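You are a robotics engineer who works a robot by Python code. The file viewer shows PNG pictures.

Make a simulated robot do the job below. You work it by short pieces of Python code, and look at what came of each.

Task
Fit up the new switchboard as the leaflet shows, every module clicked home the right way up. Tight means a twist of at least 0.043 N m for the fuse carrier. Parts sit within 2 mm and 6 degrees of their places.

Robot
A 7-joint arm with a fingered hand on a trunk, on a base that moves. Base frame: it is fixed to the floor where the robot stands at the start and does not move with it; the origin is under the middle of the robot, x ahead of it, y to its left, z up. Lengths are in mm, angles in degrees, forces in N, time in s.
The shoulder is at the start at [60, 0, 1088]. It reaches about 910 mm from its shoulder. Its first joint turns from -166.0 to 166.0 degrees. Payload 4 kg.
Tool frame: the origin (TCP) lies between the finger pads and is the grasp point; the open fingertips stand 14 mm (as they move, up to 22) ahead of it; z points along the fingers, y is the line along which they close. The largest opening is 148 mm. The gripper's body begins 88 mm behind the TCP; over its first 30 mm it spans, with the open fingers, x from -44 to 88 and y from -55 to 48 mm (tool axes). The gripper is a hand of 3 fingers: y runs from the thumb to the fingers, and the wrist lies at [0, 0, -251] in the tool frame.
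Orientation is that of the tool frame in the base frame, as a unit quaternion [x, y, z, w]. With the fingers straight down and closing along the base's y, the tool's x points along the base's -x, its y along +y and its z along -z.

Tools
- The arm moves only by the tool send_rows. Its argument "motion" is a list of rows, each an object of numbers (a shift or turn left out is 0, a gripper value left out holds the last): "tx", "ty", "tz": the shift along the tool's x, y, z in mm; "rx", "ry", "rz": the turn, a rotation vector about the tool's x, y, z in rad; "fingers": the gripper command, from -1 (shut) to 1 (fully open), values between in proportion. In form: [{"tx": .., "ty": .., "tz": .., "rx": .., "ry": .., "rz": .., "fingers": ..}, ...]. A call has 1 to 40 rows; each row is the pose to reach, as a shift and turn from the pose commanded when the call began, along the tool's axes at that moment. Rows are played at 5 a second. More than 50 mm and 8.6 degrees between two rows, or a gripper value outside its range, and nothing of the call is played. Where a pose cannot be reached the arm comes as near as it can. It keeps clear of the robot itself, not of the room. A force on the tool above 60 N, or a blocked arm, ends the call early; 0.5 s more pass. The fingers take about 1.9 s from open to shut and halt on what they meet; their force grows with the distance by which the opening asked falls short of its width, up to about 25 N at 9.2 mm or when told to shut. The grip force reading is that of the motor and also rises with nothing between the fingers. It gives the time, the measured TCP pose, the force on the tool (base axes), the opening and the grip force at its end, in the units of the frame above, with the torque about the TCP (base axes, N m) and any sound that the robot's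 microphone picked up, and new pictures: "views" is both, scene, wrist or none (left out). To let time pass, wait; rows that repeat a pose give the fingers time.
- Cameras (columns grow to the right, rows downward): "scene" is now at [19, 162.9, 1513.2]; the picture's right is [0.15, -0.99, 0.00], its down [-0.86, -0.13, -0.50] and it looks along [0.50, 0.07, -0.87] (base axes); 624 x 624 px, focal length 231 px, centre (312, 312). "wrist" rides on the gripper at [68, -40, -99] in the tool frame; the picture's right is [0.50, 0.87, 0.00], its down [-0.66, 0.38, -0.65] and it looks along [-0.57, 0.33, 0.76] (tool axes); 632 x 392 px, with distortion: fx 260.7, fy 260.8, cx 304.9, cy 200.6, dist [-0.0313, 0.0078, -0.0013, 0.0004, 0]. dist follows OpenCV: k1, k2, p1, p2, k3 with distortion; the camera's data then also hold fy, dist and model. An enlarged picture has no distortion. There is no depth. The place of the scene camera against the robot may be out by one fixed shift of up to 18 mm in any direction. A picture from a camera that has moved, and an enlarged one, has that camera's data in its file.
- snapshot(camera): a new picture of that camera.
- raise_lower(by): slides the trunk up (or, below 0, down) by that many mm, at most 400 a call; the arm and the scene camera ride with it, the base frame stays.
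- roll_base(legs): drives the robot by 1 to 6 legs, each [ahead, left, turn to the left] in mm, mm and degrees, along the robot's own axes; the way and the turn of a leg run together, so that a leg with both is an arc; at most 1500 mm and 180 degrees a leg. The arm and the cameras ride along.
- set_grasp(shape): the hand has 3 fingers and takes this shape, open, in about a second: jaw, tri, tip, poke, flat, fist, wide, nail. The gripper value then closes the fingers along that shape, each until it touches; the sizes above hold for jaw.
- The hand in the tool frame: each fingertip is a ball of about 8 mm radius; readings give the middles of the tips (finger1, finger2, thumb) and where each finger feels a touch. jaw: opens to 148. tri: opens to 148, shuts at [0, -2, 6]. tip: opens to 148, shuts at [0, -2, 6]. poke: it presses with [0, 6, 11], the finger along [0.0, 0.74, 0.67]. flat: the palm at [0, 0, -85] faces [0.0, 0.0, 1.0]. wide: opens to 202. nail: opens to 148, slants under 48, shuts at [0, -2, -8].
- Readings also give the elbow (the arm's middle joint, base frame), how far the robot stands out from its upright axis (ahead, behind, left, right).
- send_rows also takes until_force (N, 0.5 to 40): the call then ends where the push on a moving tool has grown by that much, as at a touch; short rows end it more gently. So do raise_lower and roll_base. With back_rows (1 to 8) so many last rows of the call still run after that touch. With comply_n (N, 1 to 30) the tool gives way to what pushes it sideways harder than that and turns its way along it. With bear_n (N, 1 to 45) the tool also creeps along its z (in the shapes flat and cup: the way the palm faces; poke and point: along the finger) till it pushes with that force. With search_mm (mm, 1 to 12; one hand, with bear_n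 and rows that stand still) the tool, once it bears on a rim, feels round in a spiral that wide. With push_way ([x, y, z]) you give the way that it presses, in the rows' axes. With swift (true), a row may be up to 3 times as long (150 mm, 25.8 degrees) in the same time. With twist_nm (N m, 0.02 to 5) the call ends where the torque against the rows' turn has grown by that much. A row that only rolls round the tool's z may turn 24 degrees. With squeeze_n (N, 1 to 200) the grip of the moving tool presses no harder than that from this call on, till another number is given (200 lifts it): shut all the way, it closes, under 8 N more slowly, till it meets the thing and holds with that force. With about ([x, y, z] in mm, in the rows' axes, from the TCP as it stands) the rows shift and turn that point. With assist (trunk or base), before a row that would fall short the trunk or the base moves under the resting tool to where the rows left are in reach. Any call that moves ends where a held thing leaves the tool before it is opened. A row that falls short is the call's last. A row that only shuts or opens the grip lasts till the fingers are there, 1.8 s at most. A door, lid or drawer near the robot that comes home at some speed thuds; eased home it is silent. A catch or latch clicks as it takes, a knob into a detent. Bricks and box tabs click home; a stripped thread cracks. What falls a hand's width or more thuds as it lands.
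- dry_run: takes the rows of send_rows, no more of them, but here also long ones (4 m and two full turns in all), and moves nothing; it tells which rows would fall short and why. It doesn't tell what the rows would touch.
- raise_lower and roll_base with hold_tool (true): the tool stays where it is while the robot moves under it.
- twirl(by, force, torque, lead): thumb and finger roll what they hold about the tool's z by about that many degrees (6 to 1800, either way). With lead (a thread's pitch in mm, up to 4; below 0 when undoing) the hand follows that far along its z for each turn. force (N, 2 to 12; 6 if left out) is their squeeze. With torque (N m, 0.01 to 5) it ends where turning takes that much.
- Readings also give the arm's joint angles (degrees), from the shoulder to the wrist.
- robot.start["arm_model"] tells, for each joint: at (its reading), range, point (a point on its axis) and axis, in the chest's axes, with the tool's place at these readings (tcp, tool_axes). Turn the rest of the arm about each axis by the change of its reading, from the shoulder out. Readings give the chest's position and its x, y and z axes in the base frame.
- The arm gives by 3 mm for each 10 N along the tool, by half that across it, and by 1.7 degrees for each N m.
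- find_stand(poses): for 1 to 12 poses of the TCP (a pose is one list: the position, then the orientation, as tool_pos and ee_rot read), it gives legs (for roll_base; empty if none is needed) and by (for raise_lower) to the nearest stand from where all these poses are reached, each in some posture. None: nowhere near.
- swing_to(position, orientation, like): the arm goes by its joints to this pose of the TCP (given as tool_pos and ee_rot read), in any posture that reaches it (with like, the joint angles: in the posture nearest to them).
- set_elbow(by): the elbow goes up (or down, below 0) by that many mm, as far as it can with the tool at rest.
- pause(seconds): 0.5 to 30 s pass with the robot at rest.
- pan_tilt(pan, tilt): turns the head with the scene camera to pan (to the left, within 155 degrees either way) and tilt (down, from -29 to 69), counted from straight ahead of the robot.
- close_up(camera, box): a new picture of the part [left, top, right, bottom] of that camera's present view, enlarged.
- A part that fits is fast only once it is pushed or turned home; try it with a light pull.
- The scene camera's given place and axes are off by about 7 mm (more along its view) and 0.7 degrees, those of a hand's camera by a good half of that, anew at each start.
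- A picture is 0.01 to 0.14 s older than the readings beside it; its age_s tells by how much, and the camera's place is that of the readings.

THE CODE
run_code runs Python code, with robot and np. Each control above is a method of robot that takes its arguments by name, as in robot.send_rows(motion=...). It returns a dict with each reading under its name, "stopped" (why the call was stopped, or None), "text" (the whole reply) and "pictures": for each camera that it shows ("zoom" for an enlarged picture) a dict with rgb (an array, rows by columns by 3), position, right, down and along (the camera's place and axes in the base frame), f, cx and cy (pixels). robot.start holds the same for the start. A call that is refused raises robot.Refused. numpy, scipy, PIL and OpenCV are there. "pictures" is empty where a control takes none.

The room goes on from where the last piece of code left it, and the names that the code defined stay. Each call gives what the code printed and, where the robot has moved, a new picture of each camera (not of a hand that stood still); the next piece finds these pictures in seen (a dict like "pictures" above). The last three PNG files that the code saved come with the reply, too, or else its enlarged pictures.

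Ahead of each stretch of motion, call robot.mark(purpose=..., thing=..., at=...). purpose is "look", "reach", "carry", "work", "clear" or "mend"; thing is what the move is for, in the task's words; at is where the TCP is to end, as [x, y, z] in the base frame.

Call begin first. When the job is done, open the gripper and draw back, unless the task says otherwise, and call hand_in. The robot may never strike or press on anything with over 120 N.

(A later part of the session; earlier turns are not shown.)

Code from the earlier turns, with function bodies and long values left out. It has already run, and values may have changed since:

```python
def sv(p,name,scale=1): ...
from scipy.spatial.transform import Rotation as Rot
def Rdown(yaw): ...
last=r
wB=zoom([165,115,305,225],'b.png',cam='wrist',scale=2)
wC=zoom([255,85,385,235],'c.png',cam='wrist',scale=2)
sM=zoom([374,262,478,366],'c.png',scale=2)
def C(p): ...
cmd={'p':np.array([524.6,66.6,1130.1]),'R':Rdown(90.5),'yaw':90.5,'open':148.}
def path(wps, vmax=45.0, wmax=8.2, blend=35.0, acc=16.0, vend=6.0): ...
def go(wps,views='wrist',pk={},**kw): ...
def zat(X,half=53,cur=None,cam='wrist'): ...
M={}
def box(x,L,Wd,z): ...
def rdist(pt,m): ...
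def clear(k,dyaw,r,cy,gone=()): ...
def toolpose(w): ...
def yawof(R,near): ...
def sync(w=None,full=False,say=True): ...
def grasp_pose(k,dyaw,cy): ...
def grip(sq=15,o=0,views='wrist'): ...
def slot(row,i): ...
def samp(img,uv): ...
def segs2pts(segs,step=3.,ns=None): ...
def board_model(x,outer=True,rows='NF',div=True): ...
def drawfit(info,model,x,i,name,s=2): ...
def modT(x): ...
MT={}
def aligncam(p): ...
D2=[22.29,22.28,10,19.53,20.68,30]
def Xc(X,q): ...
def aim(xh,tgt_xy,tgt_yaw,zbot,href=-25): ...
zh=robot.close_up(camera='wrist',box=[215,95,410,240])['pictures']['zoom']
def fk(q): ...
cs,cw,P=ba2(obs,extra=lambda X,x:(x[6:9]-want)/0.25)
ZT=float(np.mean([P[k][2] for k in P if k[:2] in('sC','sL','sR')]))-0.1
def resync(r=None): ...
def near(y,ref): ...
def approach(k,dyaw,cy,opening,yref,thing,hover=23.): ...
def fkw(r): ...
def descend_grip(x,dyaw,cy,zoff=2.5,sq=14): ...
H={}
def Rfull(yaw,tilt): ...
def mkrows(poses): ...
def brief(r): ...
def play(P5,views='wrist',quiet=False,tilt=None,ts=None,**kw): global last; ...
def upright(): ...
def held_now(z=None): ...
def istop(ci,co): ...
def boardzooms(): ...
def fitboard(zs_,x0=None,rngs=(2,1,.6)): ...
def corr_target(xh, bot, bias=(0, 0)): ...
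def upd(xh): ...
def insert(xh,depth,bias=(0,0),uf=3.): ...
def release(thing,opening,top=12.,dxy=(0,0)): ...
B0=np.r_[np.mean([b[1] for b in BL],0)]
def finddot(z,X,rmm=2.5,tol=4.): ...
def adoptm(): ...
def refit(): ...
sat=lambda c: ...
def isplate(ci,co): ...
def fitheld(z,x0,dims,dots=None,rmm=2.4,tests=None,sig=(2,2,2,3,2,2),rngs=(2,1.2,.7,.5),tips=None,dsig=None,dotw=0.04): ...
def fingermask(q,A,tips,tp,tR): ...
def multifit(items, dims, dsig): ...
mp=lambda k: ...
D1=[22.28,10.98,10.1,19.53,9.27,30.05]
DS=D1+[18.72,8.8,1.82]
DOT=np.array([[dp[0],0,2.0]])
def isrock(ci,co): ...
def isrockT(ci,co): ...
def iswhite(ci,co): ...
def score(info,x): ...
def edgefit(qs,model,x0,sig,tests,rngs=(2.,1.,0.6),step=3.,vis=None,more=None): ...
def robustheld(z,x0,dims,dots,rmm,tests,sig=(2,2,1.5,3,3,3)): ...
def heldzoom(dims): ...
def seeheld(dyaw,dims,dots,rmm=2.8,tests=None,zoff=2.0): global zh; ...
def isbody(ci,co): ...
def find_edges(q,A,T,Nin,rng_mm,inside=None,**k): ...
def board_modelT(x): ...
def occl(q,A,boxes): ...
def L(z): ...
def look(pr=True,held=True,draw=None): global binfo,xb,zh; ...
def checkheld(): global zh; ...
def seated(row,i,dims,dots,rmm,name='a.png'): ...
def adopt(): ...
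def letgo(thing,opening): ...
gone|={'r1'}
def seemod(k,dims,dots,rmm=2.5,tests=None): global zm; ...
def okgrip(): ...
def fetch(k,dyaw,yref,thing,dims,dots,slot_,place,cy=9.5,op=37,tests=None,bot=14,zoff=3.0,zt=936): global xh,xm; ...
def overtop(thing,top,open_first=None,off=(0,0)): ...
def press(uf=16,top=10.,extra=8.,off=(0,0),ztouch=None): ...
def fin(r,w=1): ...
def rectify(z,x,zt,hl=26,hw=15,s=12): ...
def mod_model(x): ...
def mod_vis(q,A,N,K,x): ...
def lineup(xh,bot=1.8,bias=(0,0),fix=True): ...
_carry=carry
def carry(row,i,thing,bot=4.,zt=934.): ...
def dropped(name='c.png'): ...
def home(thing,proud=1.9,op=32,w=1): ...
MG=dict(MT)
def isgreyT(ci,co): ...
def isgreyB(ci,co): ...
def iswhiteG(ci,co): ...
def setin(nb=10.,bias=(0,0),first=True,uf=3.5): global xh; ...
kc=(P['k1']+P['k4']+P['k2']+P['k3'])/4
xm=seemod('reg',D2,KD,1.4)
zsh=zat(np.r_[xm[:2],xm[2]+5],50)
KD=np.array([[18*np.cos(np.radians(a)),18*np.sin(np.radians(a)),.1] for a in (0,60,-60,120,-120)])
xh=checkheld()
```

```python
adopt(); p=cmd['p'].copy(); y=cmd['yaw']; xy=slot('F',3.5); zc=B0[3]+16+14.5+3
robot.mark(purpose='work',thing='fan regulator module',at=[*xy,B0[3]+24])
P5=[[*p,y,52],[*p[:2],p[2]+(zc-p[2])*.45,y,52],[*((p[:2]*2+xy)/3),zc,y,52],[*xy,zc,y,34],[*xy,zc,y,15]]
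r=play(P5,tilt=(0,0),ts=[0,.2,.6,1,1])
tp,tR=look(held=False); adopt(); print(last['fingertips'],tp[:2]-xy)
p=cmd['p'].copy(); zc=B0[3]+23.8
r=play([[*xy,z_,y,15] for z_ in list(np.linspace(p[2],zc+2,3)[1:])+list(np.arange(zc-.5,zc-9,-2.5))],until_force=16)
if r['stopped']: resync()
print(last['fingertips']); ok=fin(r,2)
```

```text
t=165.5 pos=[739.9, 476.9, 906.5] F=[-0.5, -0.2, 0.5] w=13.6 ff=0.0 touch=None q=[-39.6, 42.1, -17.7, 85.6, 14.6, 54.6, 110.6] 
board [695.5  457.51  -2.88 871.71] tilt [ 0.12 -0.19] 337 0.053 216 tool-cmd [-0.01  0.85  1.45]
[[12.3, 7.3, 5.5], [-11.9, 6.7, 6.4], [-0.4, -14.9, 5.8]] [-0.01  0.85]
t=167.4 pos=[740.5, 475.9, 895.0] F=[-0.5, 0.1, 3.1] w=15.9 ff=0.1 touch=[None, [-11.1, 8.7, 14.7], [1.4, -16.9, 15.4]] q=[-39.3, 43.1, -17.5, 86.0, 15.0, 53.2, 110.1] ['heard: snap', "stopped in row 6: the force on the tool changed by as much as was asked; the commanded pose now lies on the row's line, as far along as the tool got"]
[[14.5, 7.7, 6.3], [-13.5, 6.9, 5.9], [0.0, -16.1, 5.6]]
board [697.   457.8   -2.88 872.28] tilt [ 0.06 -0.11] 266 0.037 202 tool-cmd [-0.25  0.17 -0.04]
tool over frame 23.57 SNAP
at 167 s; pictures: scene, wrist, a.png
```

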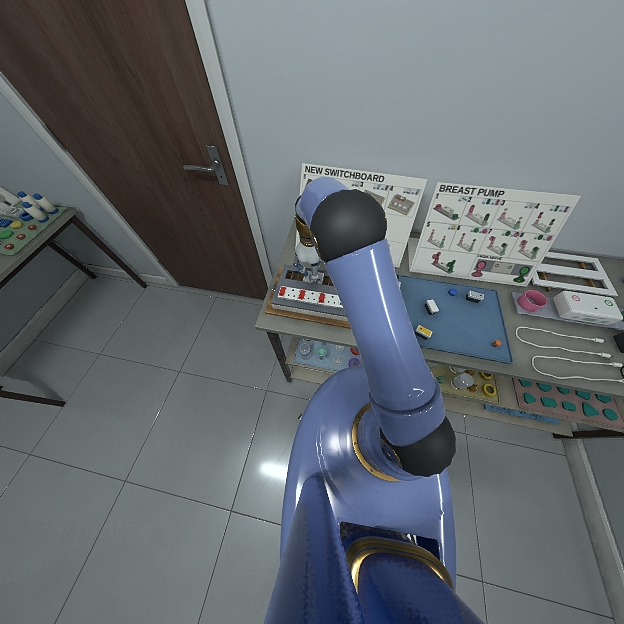

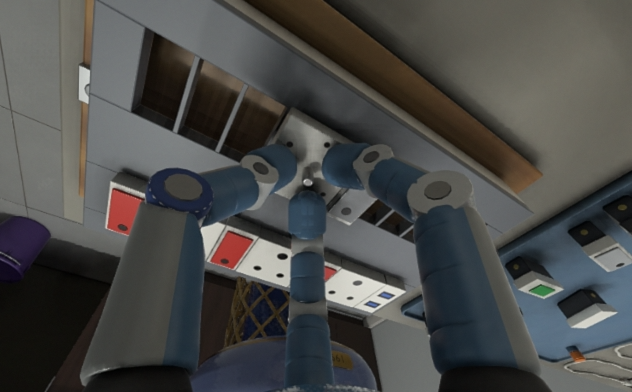

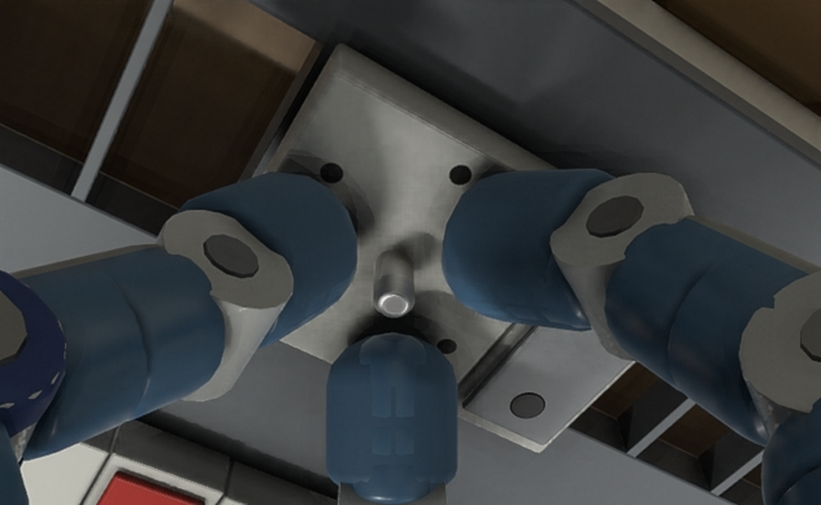

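```python
for k,zs_ in [('green',(sM,wB,wC))]:
    for z in zs_:
        x,info=edgefit([C(z)],mod_model,np.r_[M[k]['x'][:2],ZT,M[k]['x'][2],0,0,D1],[2,2,0,4,0,0]+[0]*6,MT,rngs=(2.5,1.5,1,.6),step=1.0,vis=mod_vis); print(k,x[:4],info['n'],round(info['score']),M[k]['x'])
print(M['fuse']['x'],M['g2']['x'])
def approach(k,dyaw,cy,opening,yref,thing,hover=23.,lift=0,tilt=None,xy=None):
    xy0,yaw=grasp_pose(k,dyaw,cy); xy=xy0 if xy is None else xy; yaw=near(yaw,yref); p=cmd['p'].copy()
    robot.mark(purpose='reach',thing=thing,at=[*xy,ZT+2.5])
    d=np.linalg.norm(xy-p[:2]); e=(xy-p[:2])/d; y0=cmd['yaw']; zt=max(922,p[2]+10)
    w0=[[*p[:2],p[2]+lift,y0,cmd['open']]] if lift else []
    return go(w0+[[*(p[:2]+e*(20 if lift else 6)),zt+(4 if lift else 0),y0+(yaw-y0)*0.03,min(opening,cmd['open']+15)],[*(xy-e*12),zt-8,yaw-(yaw-y0)*0.03,opening],[*xy,ZT+2.5+hover,yaw,opening]],pk=dict(blend=60),tilt=tilt)
def tips_world(p,yaw,tilt,rs):
    R=Rfull(yaw,tilt); out=[]
    for d,r_ in zip([(0.866,0.5),(-0.866,0.5),(0,-1)],rs):
        d=np.array([*d,0]); c=d*r_+[0,0,5.7]; up=d*0.4+[0,0,-0.92]
        out.append([(p+R@(c+up*s_),rr) for s_,rr in ((0,8.3),(6,9.5),(14,10))])
    return out
def boxd(pt,m,top):
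    return np.hypot(rdist(pt,m),max(0,pt[2]-top))
print(Rfull(0,(10,0))@[0,-40,0])
```

```text
green [708.8  186.49 858.15  91.96] 161 82 [708.09 186.58  91.68]
green [708.63 185.99 858.15  91.9 ] 166 89 [708.09 186.58  91.68]
green [708.48 185.86 858.15  91.87] 164 87 [708.09 186.58  91.68]
[803.41 185.7   84.3 ] [770.5 180.2  84.4]
[-39.39   0.     6.95]
at 167 s; pictures: none, as the robot has not moved
```

```python
M['green']['x']=np.array([708.6,186.2,91.9])
def poseC(x,ztop,fy,r_,tl,dl=0.,dz=-3.3):
    yaw=x[2]-90; yh=Rdown(yaw)[:,1]; Mf=np.r_[x[:2],ztop+dz]+yh*fy
    return Mf-Rfull(yaw+dl,(tl,0))@[0,r_/2,5.7],yaw+dl
def rep(fy,r_,tl,dl,rt=None):
    p,yaw=poseC(M['g2']['x'],ZT,fy,r_,tl,dl); T=tips_world(p,yaw,(tl,0),(r_,r_,rt or r_+1))
    print((fy,r_,tl,dl,rt),p,[{k:round(float(min(boxd(c,M[k],ZT+(1 if k=='green' else 0))-rr for c,rr in t)),1) for k in ks} for t,ks in zip(T,[('g2','fuse'),('g2','fuse'),('g2','green')])])
for a in [(7,39,14,0),(7,39,16,0),(7,39,16,-4),(7,39,16,4),(6,35,13,0),(6,32,10,0),(6,32,10,0,25),(6,32,5,0,18),(6,32,8,0,10)]: rep(*a)
p,yaw=poseC(M['g2']['x'],ZT,7,39,16)
robot.mark(purpose='reach',thing='grey switch module',at=p.tolist())
r=approach('g2',-90,0,62,-5,'grey switch module',hover=p[2]-ZT-2.5+22,lift=20,tilt=(16,0),xy=p[:2])
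xm=seemod('g2',DS,DOT,tests=MG)
```

```text
(7, 39, 14, 0, None) [760.01 181.23 865.1 ] [{'g2': 3.5, 'fuse': 3.6}, {'g2': 3.5, 'fuse': 16.0}, {'g2': 33.1, 'green': 1.8}]
(7, 39, 16, 0, None) [760.38 181.19 865.7 ] [{'g2': 3.5, 'fuse': 3.4}, {'g2': 3.5, 'fuse': 15.9}, {'g2': 33.2, 'green': 3.8}]
(7, 39, 16, -4, None) [760.53 182.38 865.7 ] [{'g2': 3.4, 'fuse': 1.1}, {'g2': 3.4, 'fuse': 17.3}, {'g2': 33.0, 'green': 3.9}]
(7, 39, 16, 4, None) [760.3 180.  865.7] [{'g2': 3.4, 'fuse': 5.8}, {'g2': 3.4, 'fuse': 14.6}, {'g2': 33.0, 'green': 3.8}]
(6, 35, 13, 0, None) [760.78 181.15 864.34] [{'g2': 0.0, 'fuse': 3.7}, {'g2': 0.0, 'fuse': 13.6}, {'g2': 28.0, 'green': 1.0}]
(6, 32, 10, 0, None) [761.77 181.06 863.24] [{'g2': -2.6, 'fuse': 3.8}, {'g2': -2.6, 'fuse': 11.7}, {'g2': 23.5, 'green': 1.6}]
(6, 32, 10, 0, 25) [761.77 181.06 863.24] [{'g2': -2.6, 'fuse': 3.8}, {'g2': -2.6, 'fuse': 11.7}, {'g2': 15.5, 'green': 8.1}]
(6, 32, 5, 0, 18) [761.1  181.12 861.92] [{'g2': -2.6, 'fuse': 4.4}, {'g2': -2.6, 'fuse': 12.0}, {'g2': 8.7, 'green': 12.2}]
(6, 32, 8, 0, 10) [761.49 181.08 862.72] [{'g2': -2.6, 'fuse': 4.1}, {'g2': -2.6, 'fuse': 11.8}, {'g2': 0.6, 'green': 20.4}]
t=170.6 pos=[760.3, 178.2, 885.1] F=[-1.1, -0.1, -0.5] w=61.0 ff=0.1 touch=None q=[5.7, 48.0, -0.5, 77.8, 0.3, 70.2, -0.1] 
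g2 seen [771.61 182.01 858.84  84.33] map [770.5 180.2  84.4] 200 0.04 142 1 tool-cmd [-0.49 -1.24 -0.76]
at 171 s; pictures: scene, wrist, a.png
```

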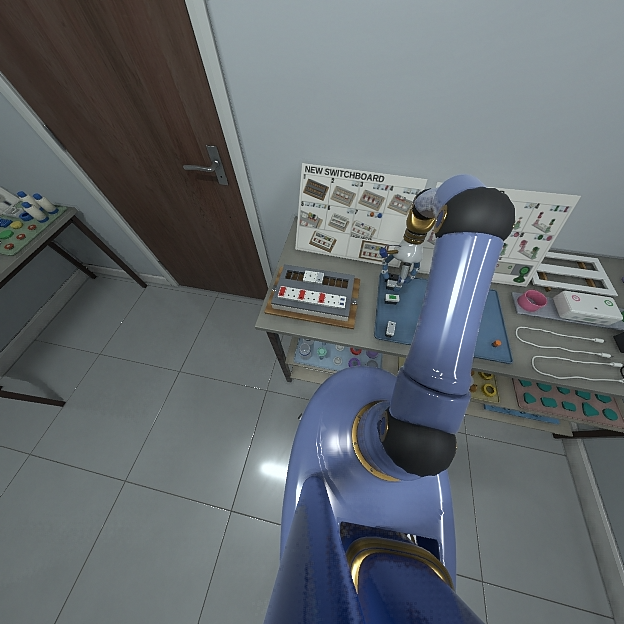

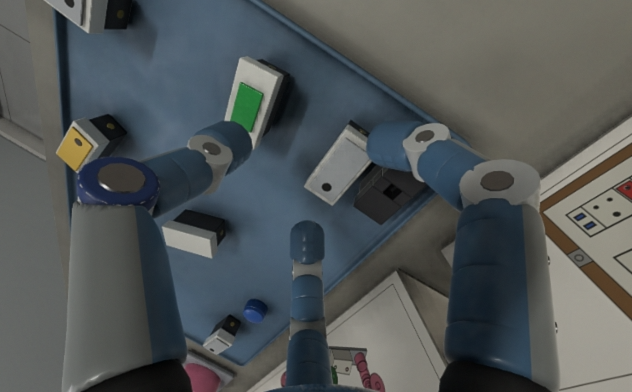

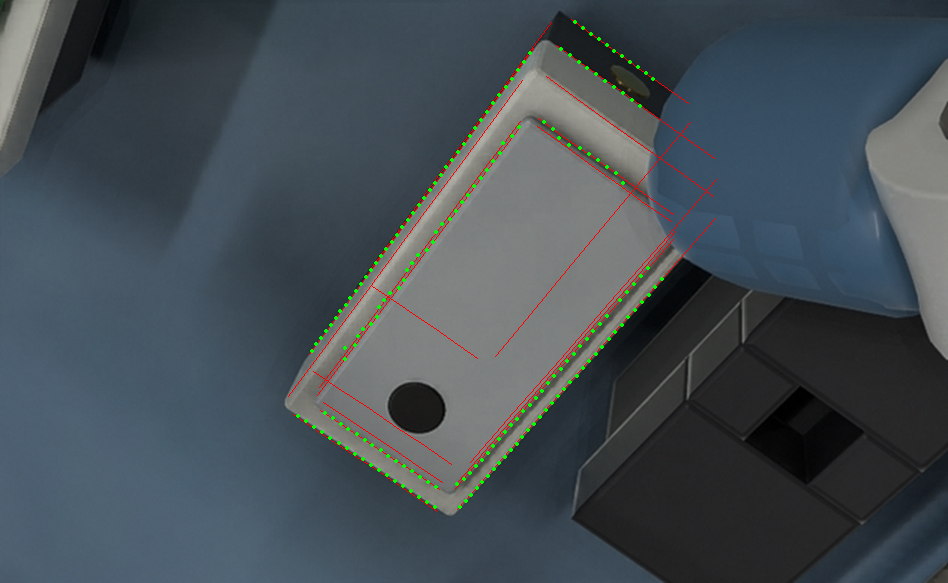

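```python
zg_=zat(np.r_[M['green']['x'][:2],ZT],80)
xg,info=fitheld(zg_,[*(M['green']['x'][:2]+[1,1.5]),xm[2],91.9,0,0],D1,None,sig=(2,2,.2,1,0,0),rngs=(2,1,.6),tips=last['fingertips']); print('green',xg[:4],round(info['score']))
M['green']['x']=np.array([xg[0],xg[1],xg[3]]); M['fuse']['x'][:2]+=[.8,1.2]; M['g2']['x']=np.array([xm[0],xm[1],xm[3]])
adoptm(); tp,tR=toolpose(zm); dyaw=cmd['yaw']-yawof(tR@Rot.from_rotvec(np.radians([-16,0,0])).as_matrix(),cmd['yaw']); print(dyaw)
seq=[(8.5,38.5,16.5,3,-4.2),(8,35,15,1,-4.5),(7.5,32,11.5,0,-5),(7.5,32,9,0,-5)]
PS=[]
for fy,r_,tl,dl,dz in seq:
    p,yaw=poseC(M['g2']['x'],xm[2],fy,r_,tl,dl,dz); T=tips_world(p,yaw,(tl,0),(r_,r_,r_+1)); PS.append((p,yaw,tl))
    print(p,yaw,[{k:round(float(min(boxd(c,M[k],xm[2]+(1 if k=='green' else 0))-rr for c,rr in t)),1) for k in ks} for t,ks in zip(T,[('g2','fuse'),('g2','fuse'),('g2','green')])])
p,yaw,tl=PS[0]
P5=list(path([[*p[:2],p[2]+11,yaw,61],[*p,yaw,61]],vmax=20,acc=6,vend=3,blend=8))
r=play(P5,tilt=(16.5,0))
z=robot.close_up(camera='wrist',box=[160,70,460,276])['pictures']['zoom']; sv(z,'a.png',2)
x,info=fitheld(z,xm[:6],DS,DOT,2.5,tests=MG,sig=(2,2,.8,3,0,0),rngs=(2,1,.6),tips=last['fingertips']); tp,tR=toolpose(z); print('module',x[:4],round(info['score']),'tool rel err',(tp-x[:3])-(p-xm[:3]),last['fingertips'])
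```

```text
green [710.02 188.03 858.46  91.8 ] 102
-0.018637821349415162
[763.25 181.95 865.58] -2.6650468290688707 [{'g2': 3.0, 'fuse': 3.5}, {'g2': 3.0, 'fuse': 13.3}, {'g2': 30.7, 'green': 3.5}]
[764.2  182.47 864.38] -4.665046829068871 [{'g2': 0.0, 'fuse': 1.7}, {'g2': 0.0, 'fuse': 11.4}, {'g2': 25.8, 'green': 2.7}]
[764.6  182.7  862.62] -5.665046829068871 [{'g2': -2.6, 'fuse': 1.2}, {'g2': -2.6, 'fuse': 10.0}, {'g2': 21.7, 'green': 2.7}]
[764.24 182.74 861.98] -5.665046829068871 [{'g2': -2.6, 'fuse': 1.7}, {'g2': -2.6, 'fuse': 10.1}, {'g2': 21.9, 'green': 1.8}]
t=171.6 pos=[763.5, 181.4, 865.3] F=[0.0, -0.1, 0.3] w=61.0 ff=0.1 touch=None q=[5.2, 50.9, -0.2, 76.5, -0.7, 69.2, -1.7] 
module [770.48 181.58 858.63  84.47] 129 tool rel err [0.01 0.58 1.24] [[34.0, 18.8, 6.3], [-32.8, 19.6, 6.0], [0.0, -38.7, 5.7]]
at 172 s; pictures: scene, wrist, a.png
```

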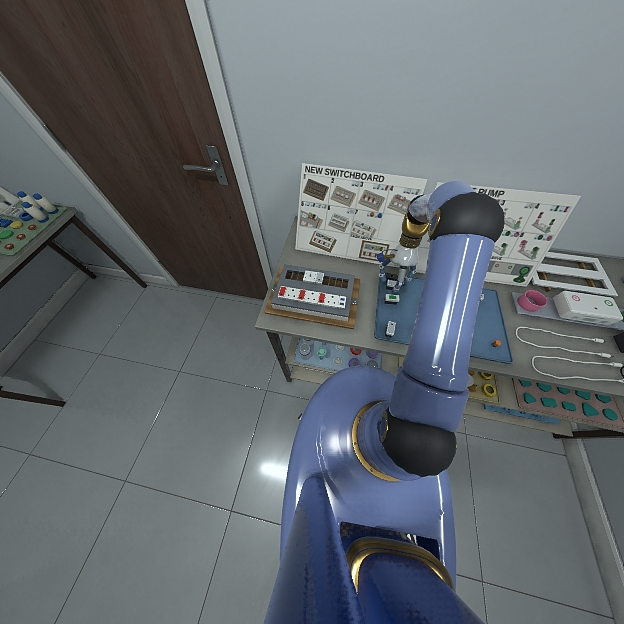

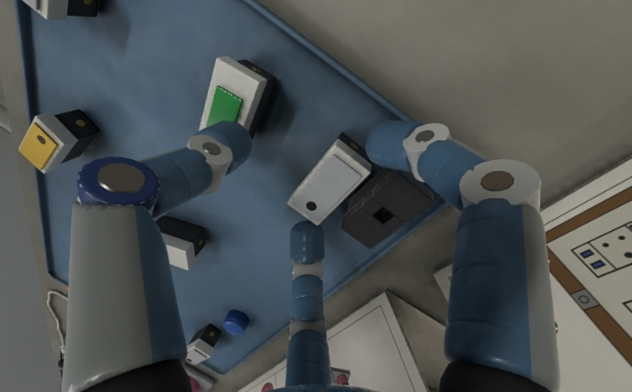

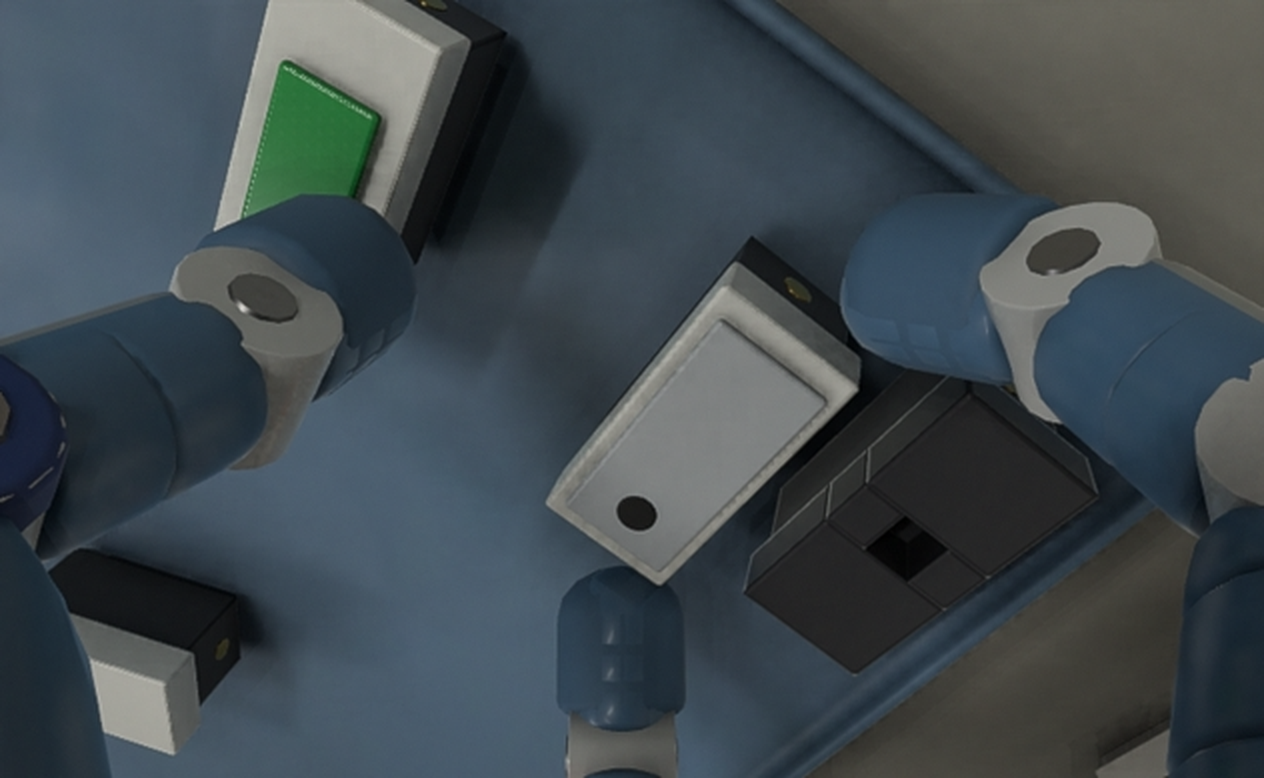

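```python
corr_=-np.array([0.01,0.58,1.24]); P5=[];tls=[]
for (fy,r_,tl,dl,dz),o in zip([(7.6,35,15,1,-4.5),(7,32,12,0,-5),(7,32,9,0,-5)],(54,46,40)):
    p,yaw=poseC(M['g2']['x'],xm[2],fy,r_,tl,dl,dz); P5.append([*(p+corr_),yaw,o]); tls.append(tl)
P5.append([*P5[-1][:4],0]); tls.append(9)
r=play(P5,tilt=(9,0),ts=[(16.5-t)/7.5 for t in tls],squeeze_n=12)
print(last['fingertips'])
z=robot.close_up(camera='wrist',box=[200,100,430,246])['pictures']['zoom']; sv(z,'a.png',2)
```

```text
t=177.7 pos=[763.7, 181.0, 861.5] F=[-1.1, 0.0, 0.3] w=43.5 ff=12.0 touch=[[21.4, 9.3, 5.2], [-21.9, 8.7, 5.2], None] q=[5.2, 45.9, -0.5, 86.2, 0.3, 56.9, 0.4] 
[[28.1, 10.8, 4.3], [-27.9, 9.9, 5.1], [-0.4, -19.8, 1.7]]
at 178 s; pictures: scene, wrist, a.png
```

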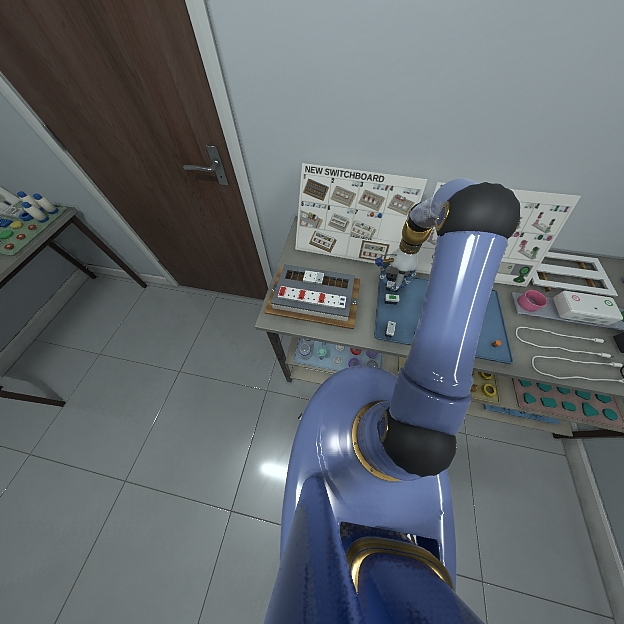

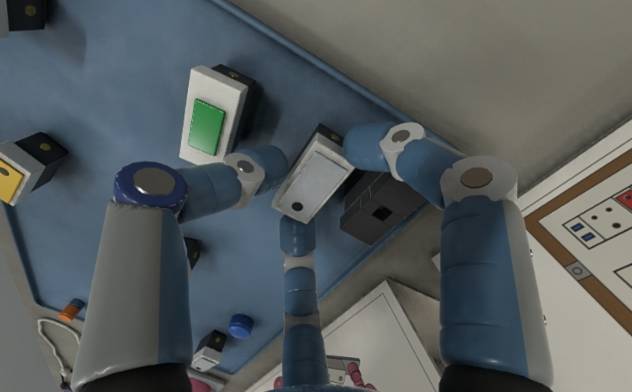

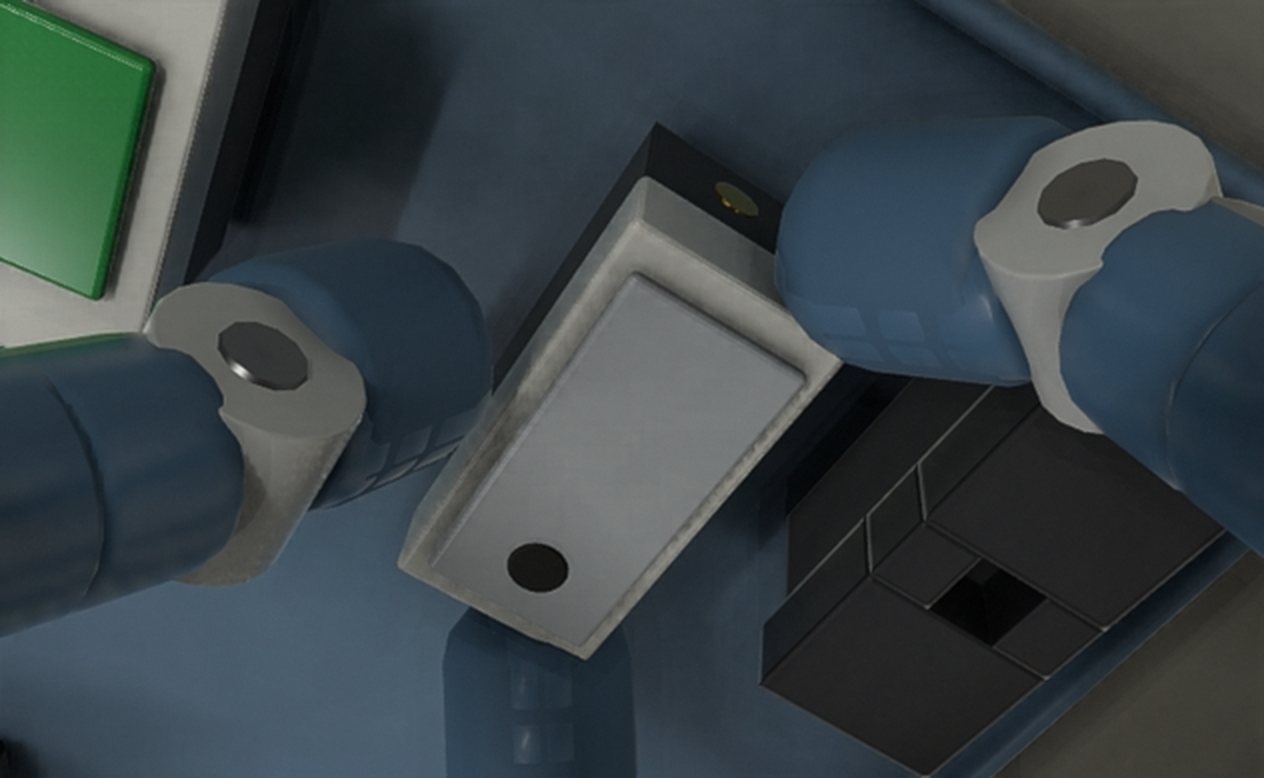

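```python
def seeheld2(c_tool,yaw,dims,dots,tests,tilt=(0,0)):
    global zh
    zh=robot.close_up(camera='wrist',box=[225,105,405,235])['pictures']['zoom']; tp,tR=toolpose(zh); best=None
    for ty in (0,6,-6):
        x,info=robustheld(zh,[*(tp+tR@np.array(c_tool)),yaw,tilt[0],tilt[1]+ty],dims,dots,2.5,tests,sig=(2,2,1.5,3,4,4))
        if best is None or info['score']>best[1]['score']: best=(x,info)
    x,info=best; c,R=modT(x); H.update(c=tR.T@(c-tp),R=tR.T@R,dims=dims,dots=dots,rmm=2.5,tests=tests)
    print('held',x[:6],'in tool',H['c'],info['n'],round(info['score']),info['dots'],'upright tilt',upright()); drawfit(info,mod_model,x,0,'b.png',1.8); return x
xh=seeheld2([0,2,1.5],84.4,DS,DOT,MG); print(xm[:4])
```

```text
held [764.06 182.66 861.09  84.2    0.11   1.85] in tool [ 0.43  0.85 -0.19] 231 159 1 upright tilt [ 7.11 -0.15]
[771.61 182.01 858.84  84.33]
at 180 s; pictures: b.png
```

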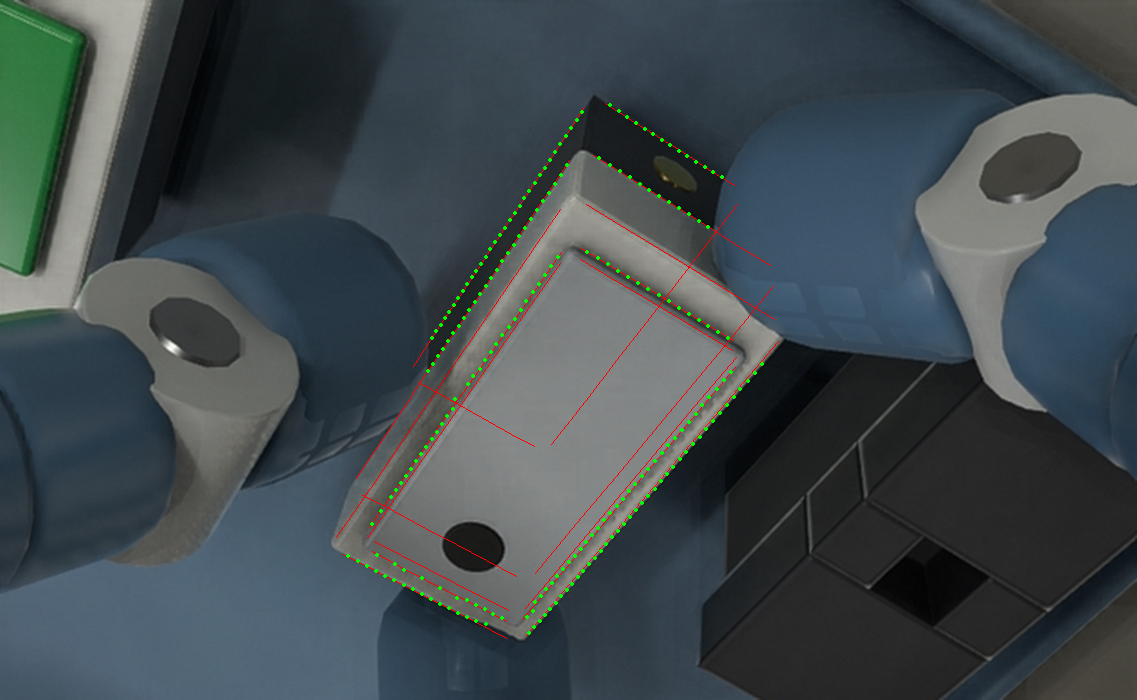

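```python
r=grip(18); print(last['fingertips'])
xh=seeheld2(H['c']+[0,-1.5,0],84.3,DS,DOT,MG)
```

```text
t=183.0 pos=[763.7, 181.0, 861.5] F=[-0.3, 0.1, 0.4] w=41.2 ff=17.7 touch=[[23.1, 8.0, 3.7], [-22.1, 8.1, 3.4], [-0.9, -11.3, 1.6]] q=[5.2, 45.9, -0.5, 86.2, 0.3, 56.9, 0.4] 
[[28.8, 8.0, 3.5], [-27.4, 7.9, 3.7], [-0.2, -16.7, 1.2]]
held [763.27 182.77 861.82  84.49  -0.04   2.83] in tool [ 0.46 -0.05 -0.78] 203 138 1 upright tilt [6.15 0.1 ]
at 183 s; pictures: scene, wrist, b.png
```

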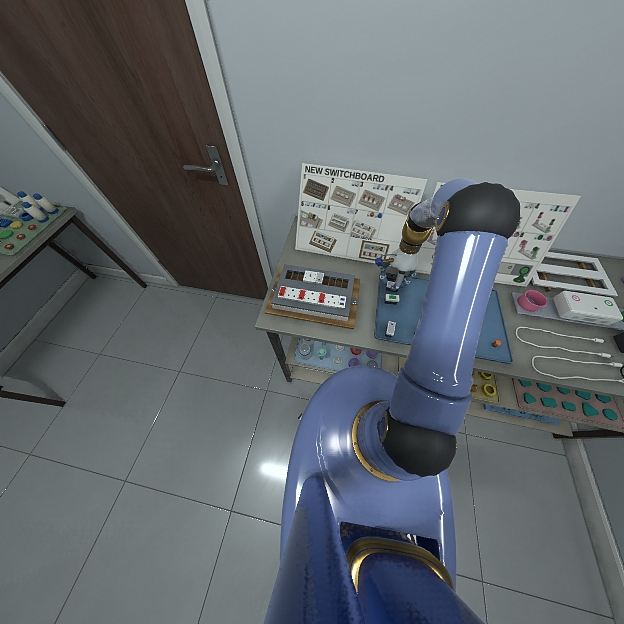

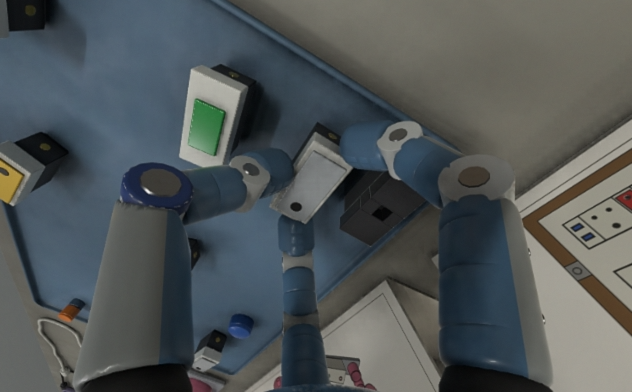

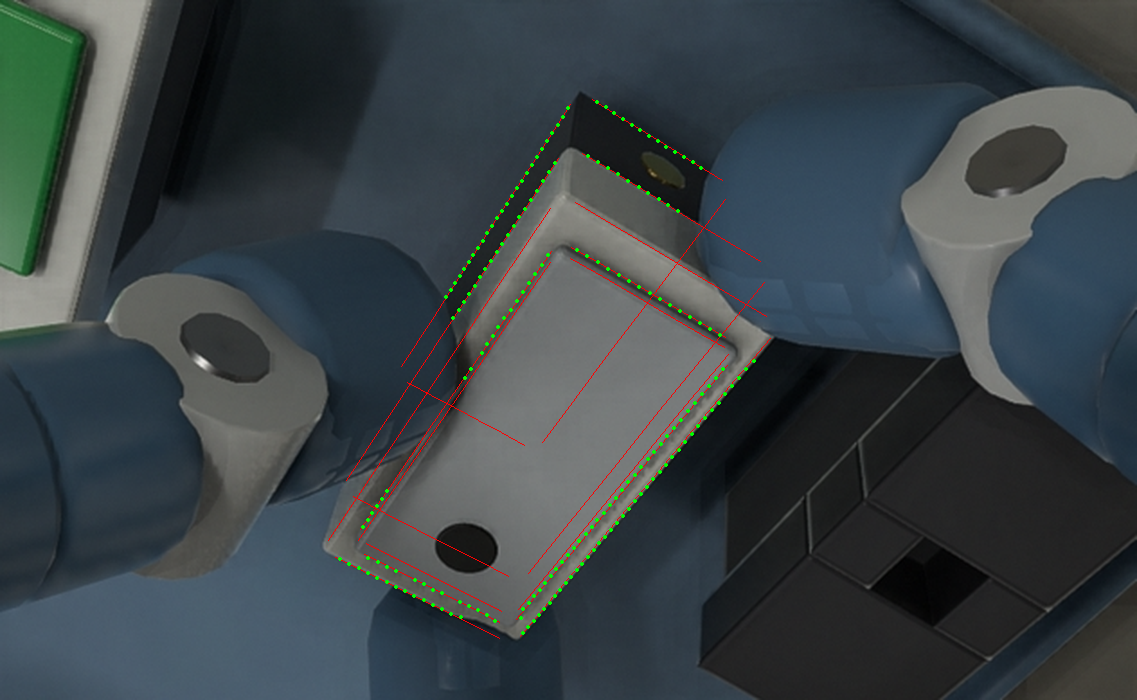

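```python
gone.add('g2'); H['place']=-90; cmd['p']=toolpose(zh)[0]*0.5+np.array(last['tool_pos'])*0.5
_carry('F',2,'grey switch module',bot=14,zt=936); print(last['fingertips']); look(); xh=checkheld()
```

```text
t=186.2 pos=[741.1, 513.9, 913.5] F=[-0.6, -0.2, -0.2] w=41.2 ff=17.6 touch=[[23.1, 8.9, 3.6], [-22.3, 7.9, 3.5], [0.1, -11.5, 2.8]] q=[-38.0, 41.8, -14.0, 84.2, 18.0, 52.8, 110.6] 
[[27.2, 8.6, 4.4], [-27.4, 7.9, 3.7], [-0.2, -16.7, 1.2]]
board [696.36 457.58  -2.82 871.15] tilt [ 0.13 -0.16] 248 0.032 204 tool-cmd [-0.29  3.68 -1.68]
held: foot-slot [0.03 3.18] top-slot [-0.05  3.22] over frame 12.76 dyaw -0.04 tilt [-0.08 -0.15] | shift [ 0.32 -0.37  0.44] tool [ 0.72  0.35 -1.27] 193 0.034 146 1
at 186 s; pictures: scene, wrist, b.png
```

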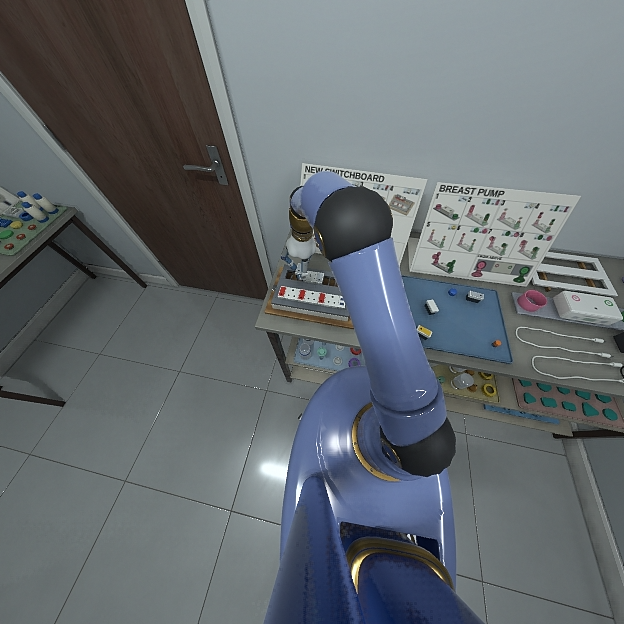

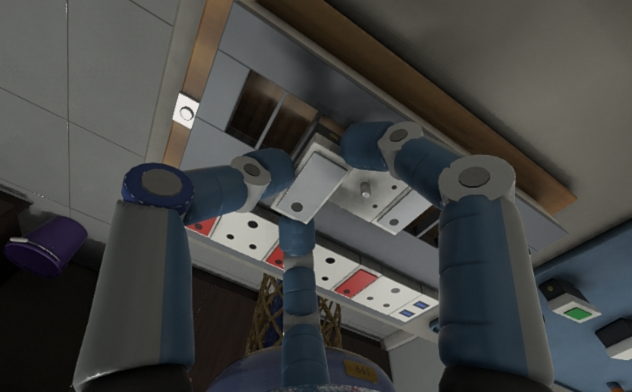

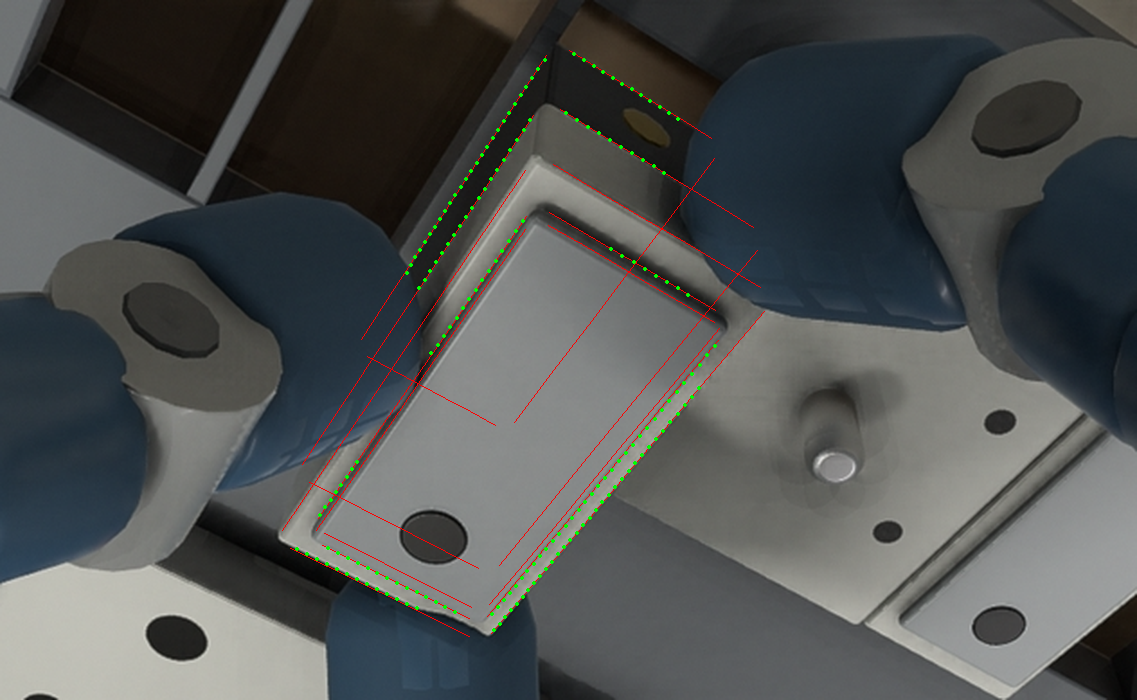

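```python
lineup(xh,1.8,(0,0.5)); look(); xh=checkheld()
if np.abs(H['err']).max()>1.3 and H['bot']>0.3: lineup(xh,1.2,(0,.15),fix=False); look(); xh=checkheld()
assert np.abs(H['err']).max()<1.5
r=insert(xh,7,(0,.15),4); look(); xh=checkheld()
```

```text
t=187.5 pos=[741.5, 509.9, 902.9] F=[0.0, 0.9, -1.0] w=41.1 ff=18.1 touch=[[22.4, 9.0, 4.3], [-21.8, 8.8, 3.8], [0.6, -10.0, 2.2]] q=[-37.5, 42.4, -13.7, 85.2, 18.4, 51.3, 109.7] 
board [695.9  456.42  -2.77 871.  ] tilt [0.03 0.08] 188 0.031 154 tool-cmd [ 0.59 -0.81  0.96]
held: foot-slot [ 1.05 -0.35] top-slot [ 0.64 -0.32] over frame 2.95 dyaw -0.08 tilt [-0.05 -0.78] | shift [ 0.33 -0.09  0.2 ] tool [ 0.82  0.36 -1.47] 165 0.037 125 1
t=188.8 pos=[740.4, 510.6, 894.0] F=[-0.5, -1.0, 2.8] w=41.1 ff=18.1 touch=[[22.7, 9.5, 4.8], [-22.6, 8.5, 3.4], [-0.2, -9.6, 1.3]] q=[-37.5, 43.1, -13.5, 85.5, 18.7, 50.2, 109.5] 
board [695.66 456.39  -2.78 872.36] tilt [ 0.02 -0.14] 184 0.038 142 tool-cmd [ 0.61 -0.41  1.36]
held: foot-slot [0.35 0.17] top-slot [ 0.17 -0.74] over frame -5.48 dyaw 0.02 tilt [ 1.75 -0.33] | shift [-0.22  0.43  0.17] tool [ 0.76  0.85 -1.68] 194 0.046 137 1
at 189 s; pictures: scene, wrist, b.png
```

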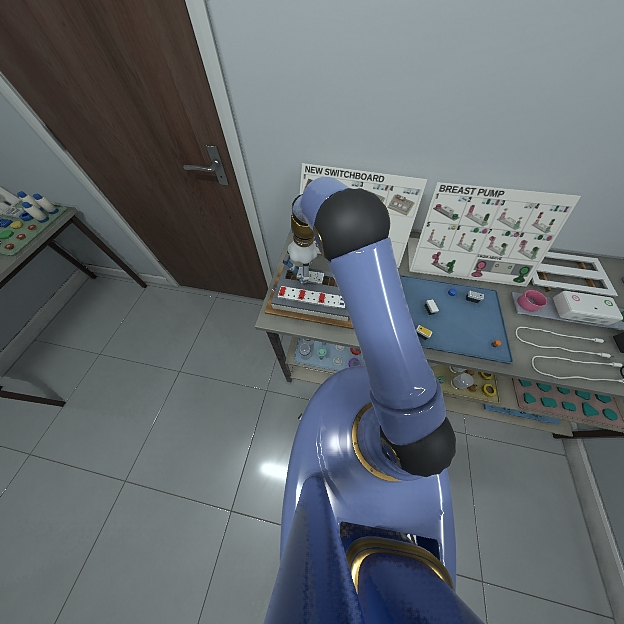

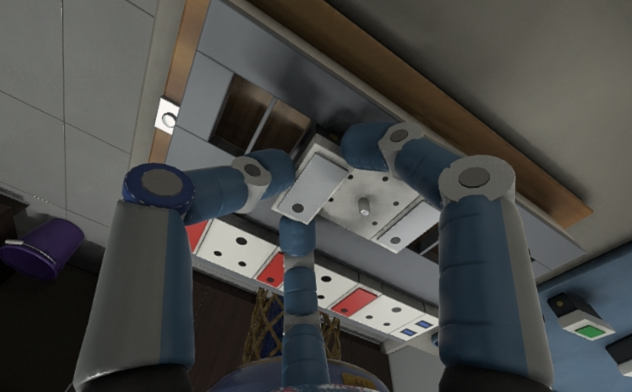

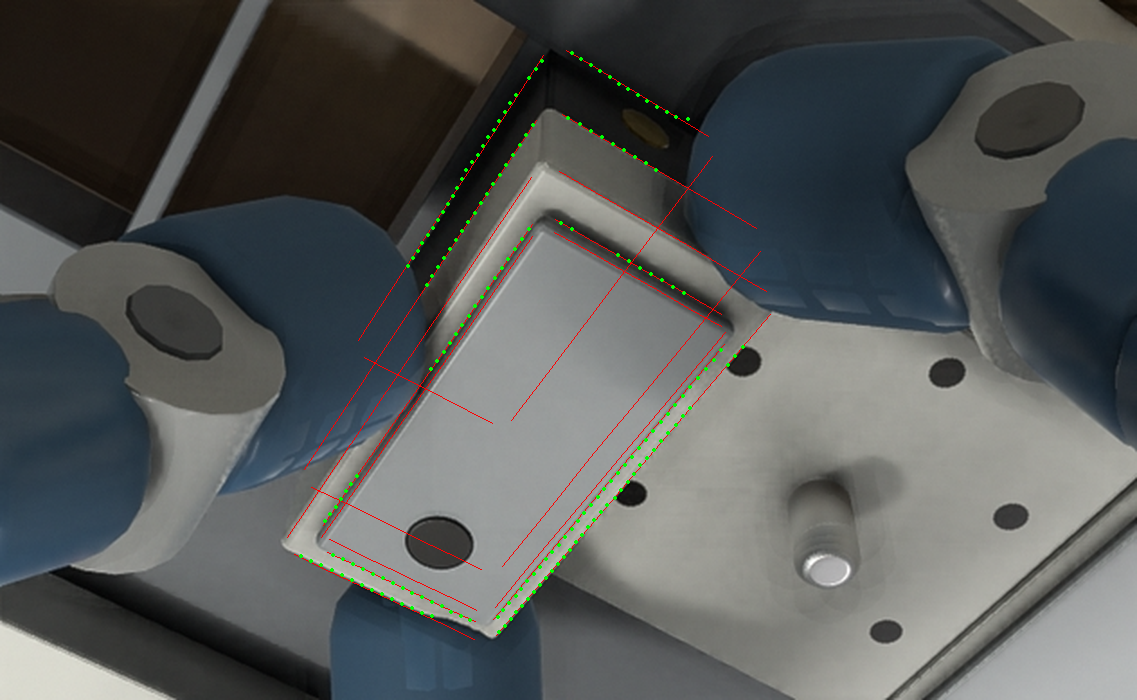

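```python
adopt(); p=cmd['p'].copy(); y=cmd['yaw']; e=-Rdown(y)[:,1]
robot.mark(purpose='carry',thing='grey switch module',at=(p+e*7).tolist())
r=play([[*(p+e*d),y,o] for d,o in [(1.2,35),(3,38.2),(5,41.4),(6.5,44.6),(7,55),(7,58.5)]]); print(last['fingertips'])
o,sc=dropped()
```

```text
t=190.7 pos=[740.6, 516.0, 893.3] F=[0.8, 0.1, -0.1] w=58.2 ff=0.0 touch=None q=[-38.0, 43.6, -13.5, 84.8, 18.7, 50.3, 110.2] 
[[31.9, 18.1, 6.2], [-31.9, 17.7, 6.4], [-0.5, -37.5, 5.8]]
let go: off [ 0.28  1.82 24.31] dyaw -0.05 tilt [-2.83 -1.29] 208 162
at 191 s; pictures: scene, wrist, c.png
```

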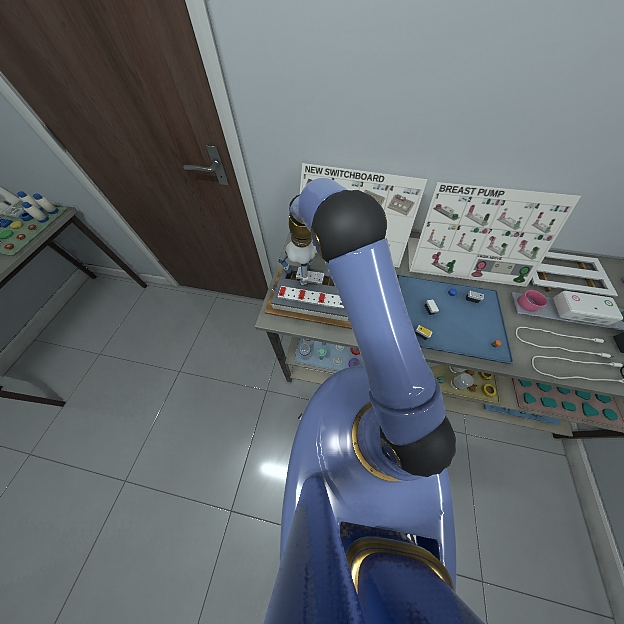

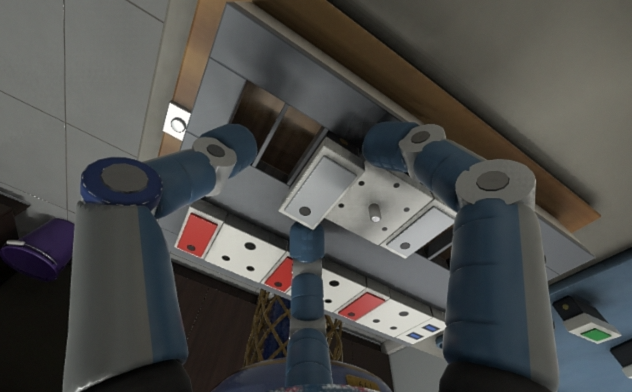

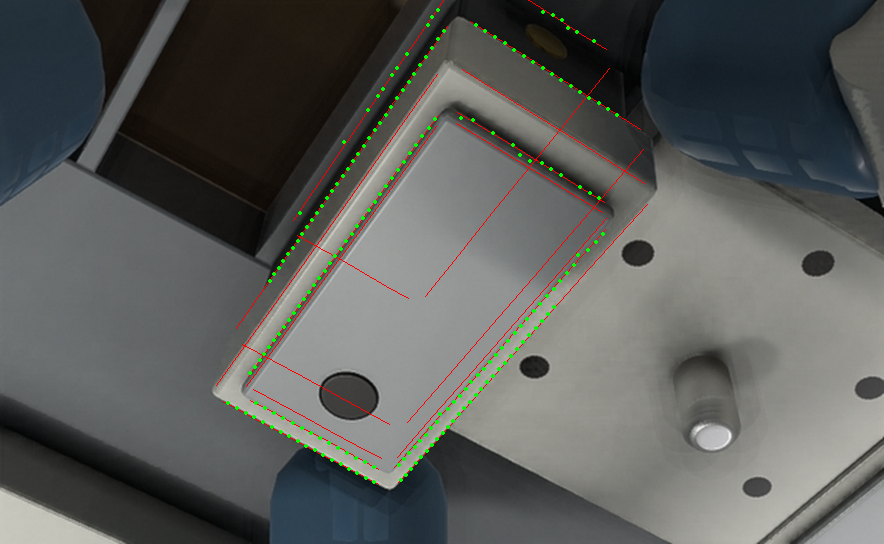

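```python
off=o[:2]*0.8
overtop('grey switch module',o[2]+2.6,None,off)
r=press(top=11,extra=9,off=off,ztouch=B0[3]+o[2]+1.9+13.8); ok=fin(r)
```

```text
t=193.4 pos=[743.0, 512.9, 915.9] F=[-0.5, -0.8, -0.2] w=0.2 ff=17.7 touch=None q=[-41.6, 44.1, -16.9, 79.5, 13.9, 58.1, 115.3] 
t=196.1 pos=[743.4, 509.8, 898.5] F=[-0.8, -0.8, 2.5] w=0.2 ff=18.1 touch=None q=[-41.2, 45.5, -16.6, 80.6, 14.3, 55.7, 114.7] ['heard: snap', "stopped in row 10: the force on the tool changed by as much as was asked; the commanded pose now lies on the row's line, as far along as the tool got"]
board [695.96 457.01  -2.83 871.49] tilt [-0.08 -0.03] 204 0.026 170 tool-cmd [ 0.01  0.69 -0.19]
tool over frame 25.99 SNAP
at 196 s; pictures: scene, wrist, a.png
```

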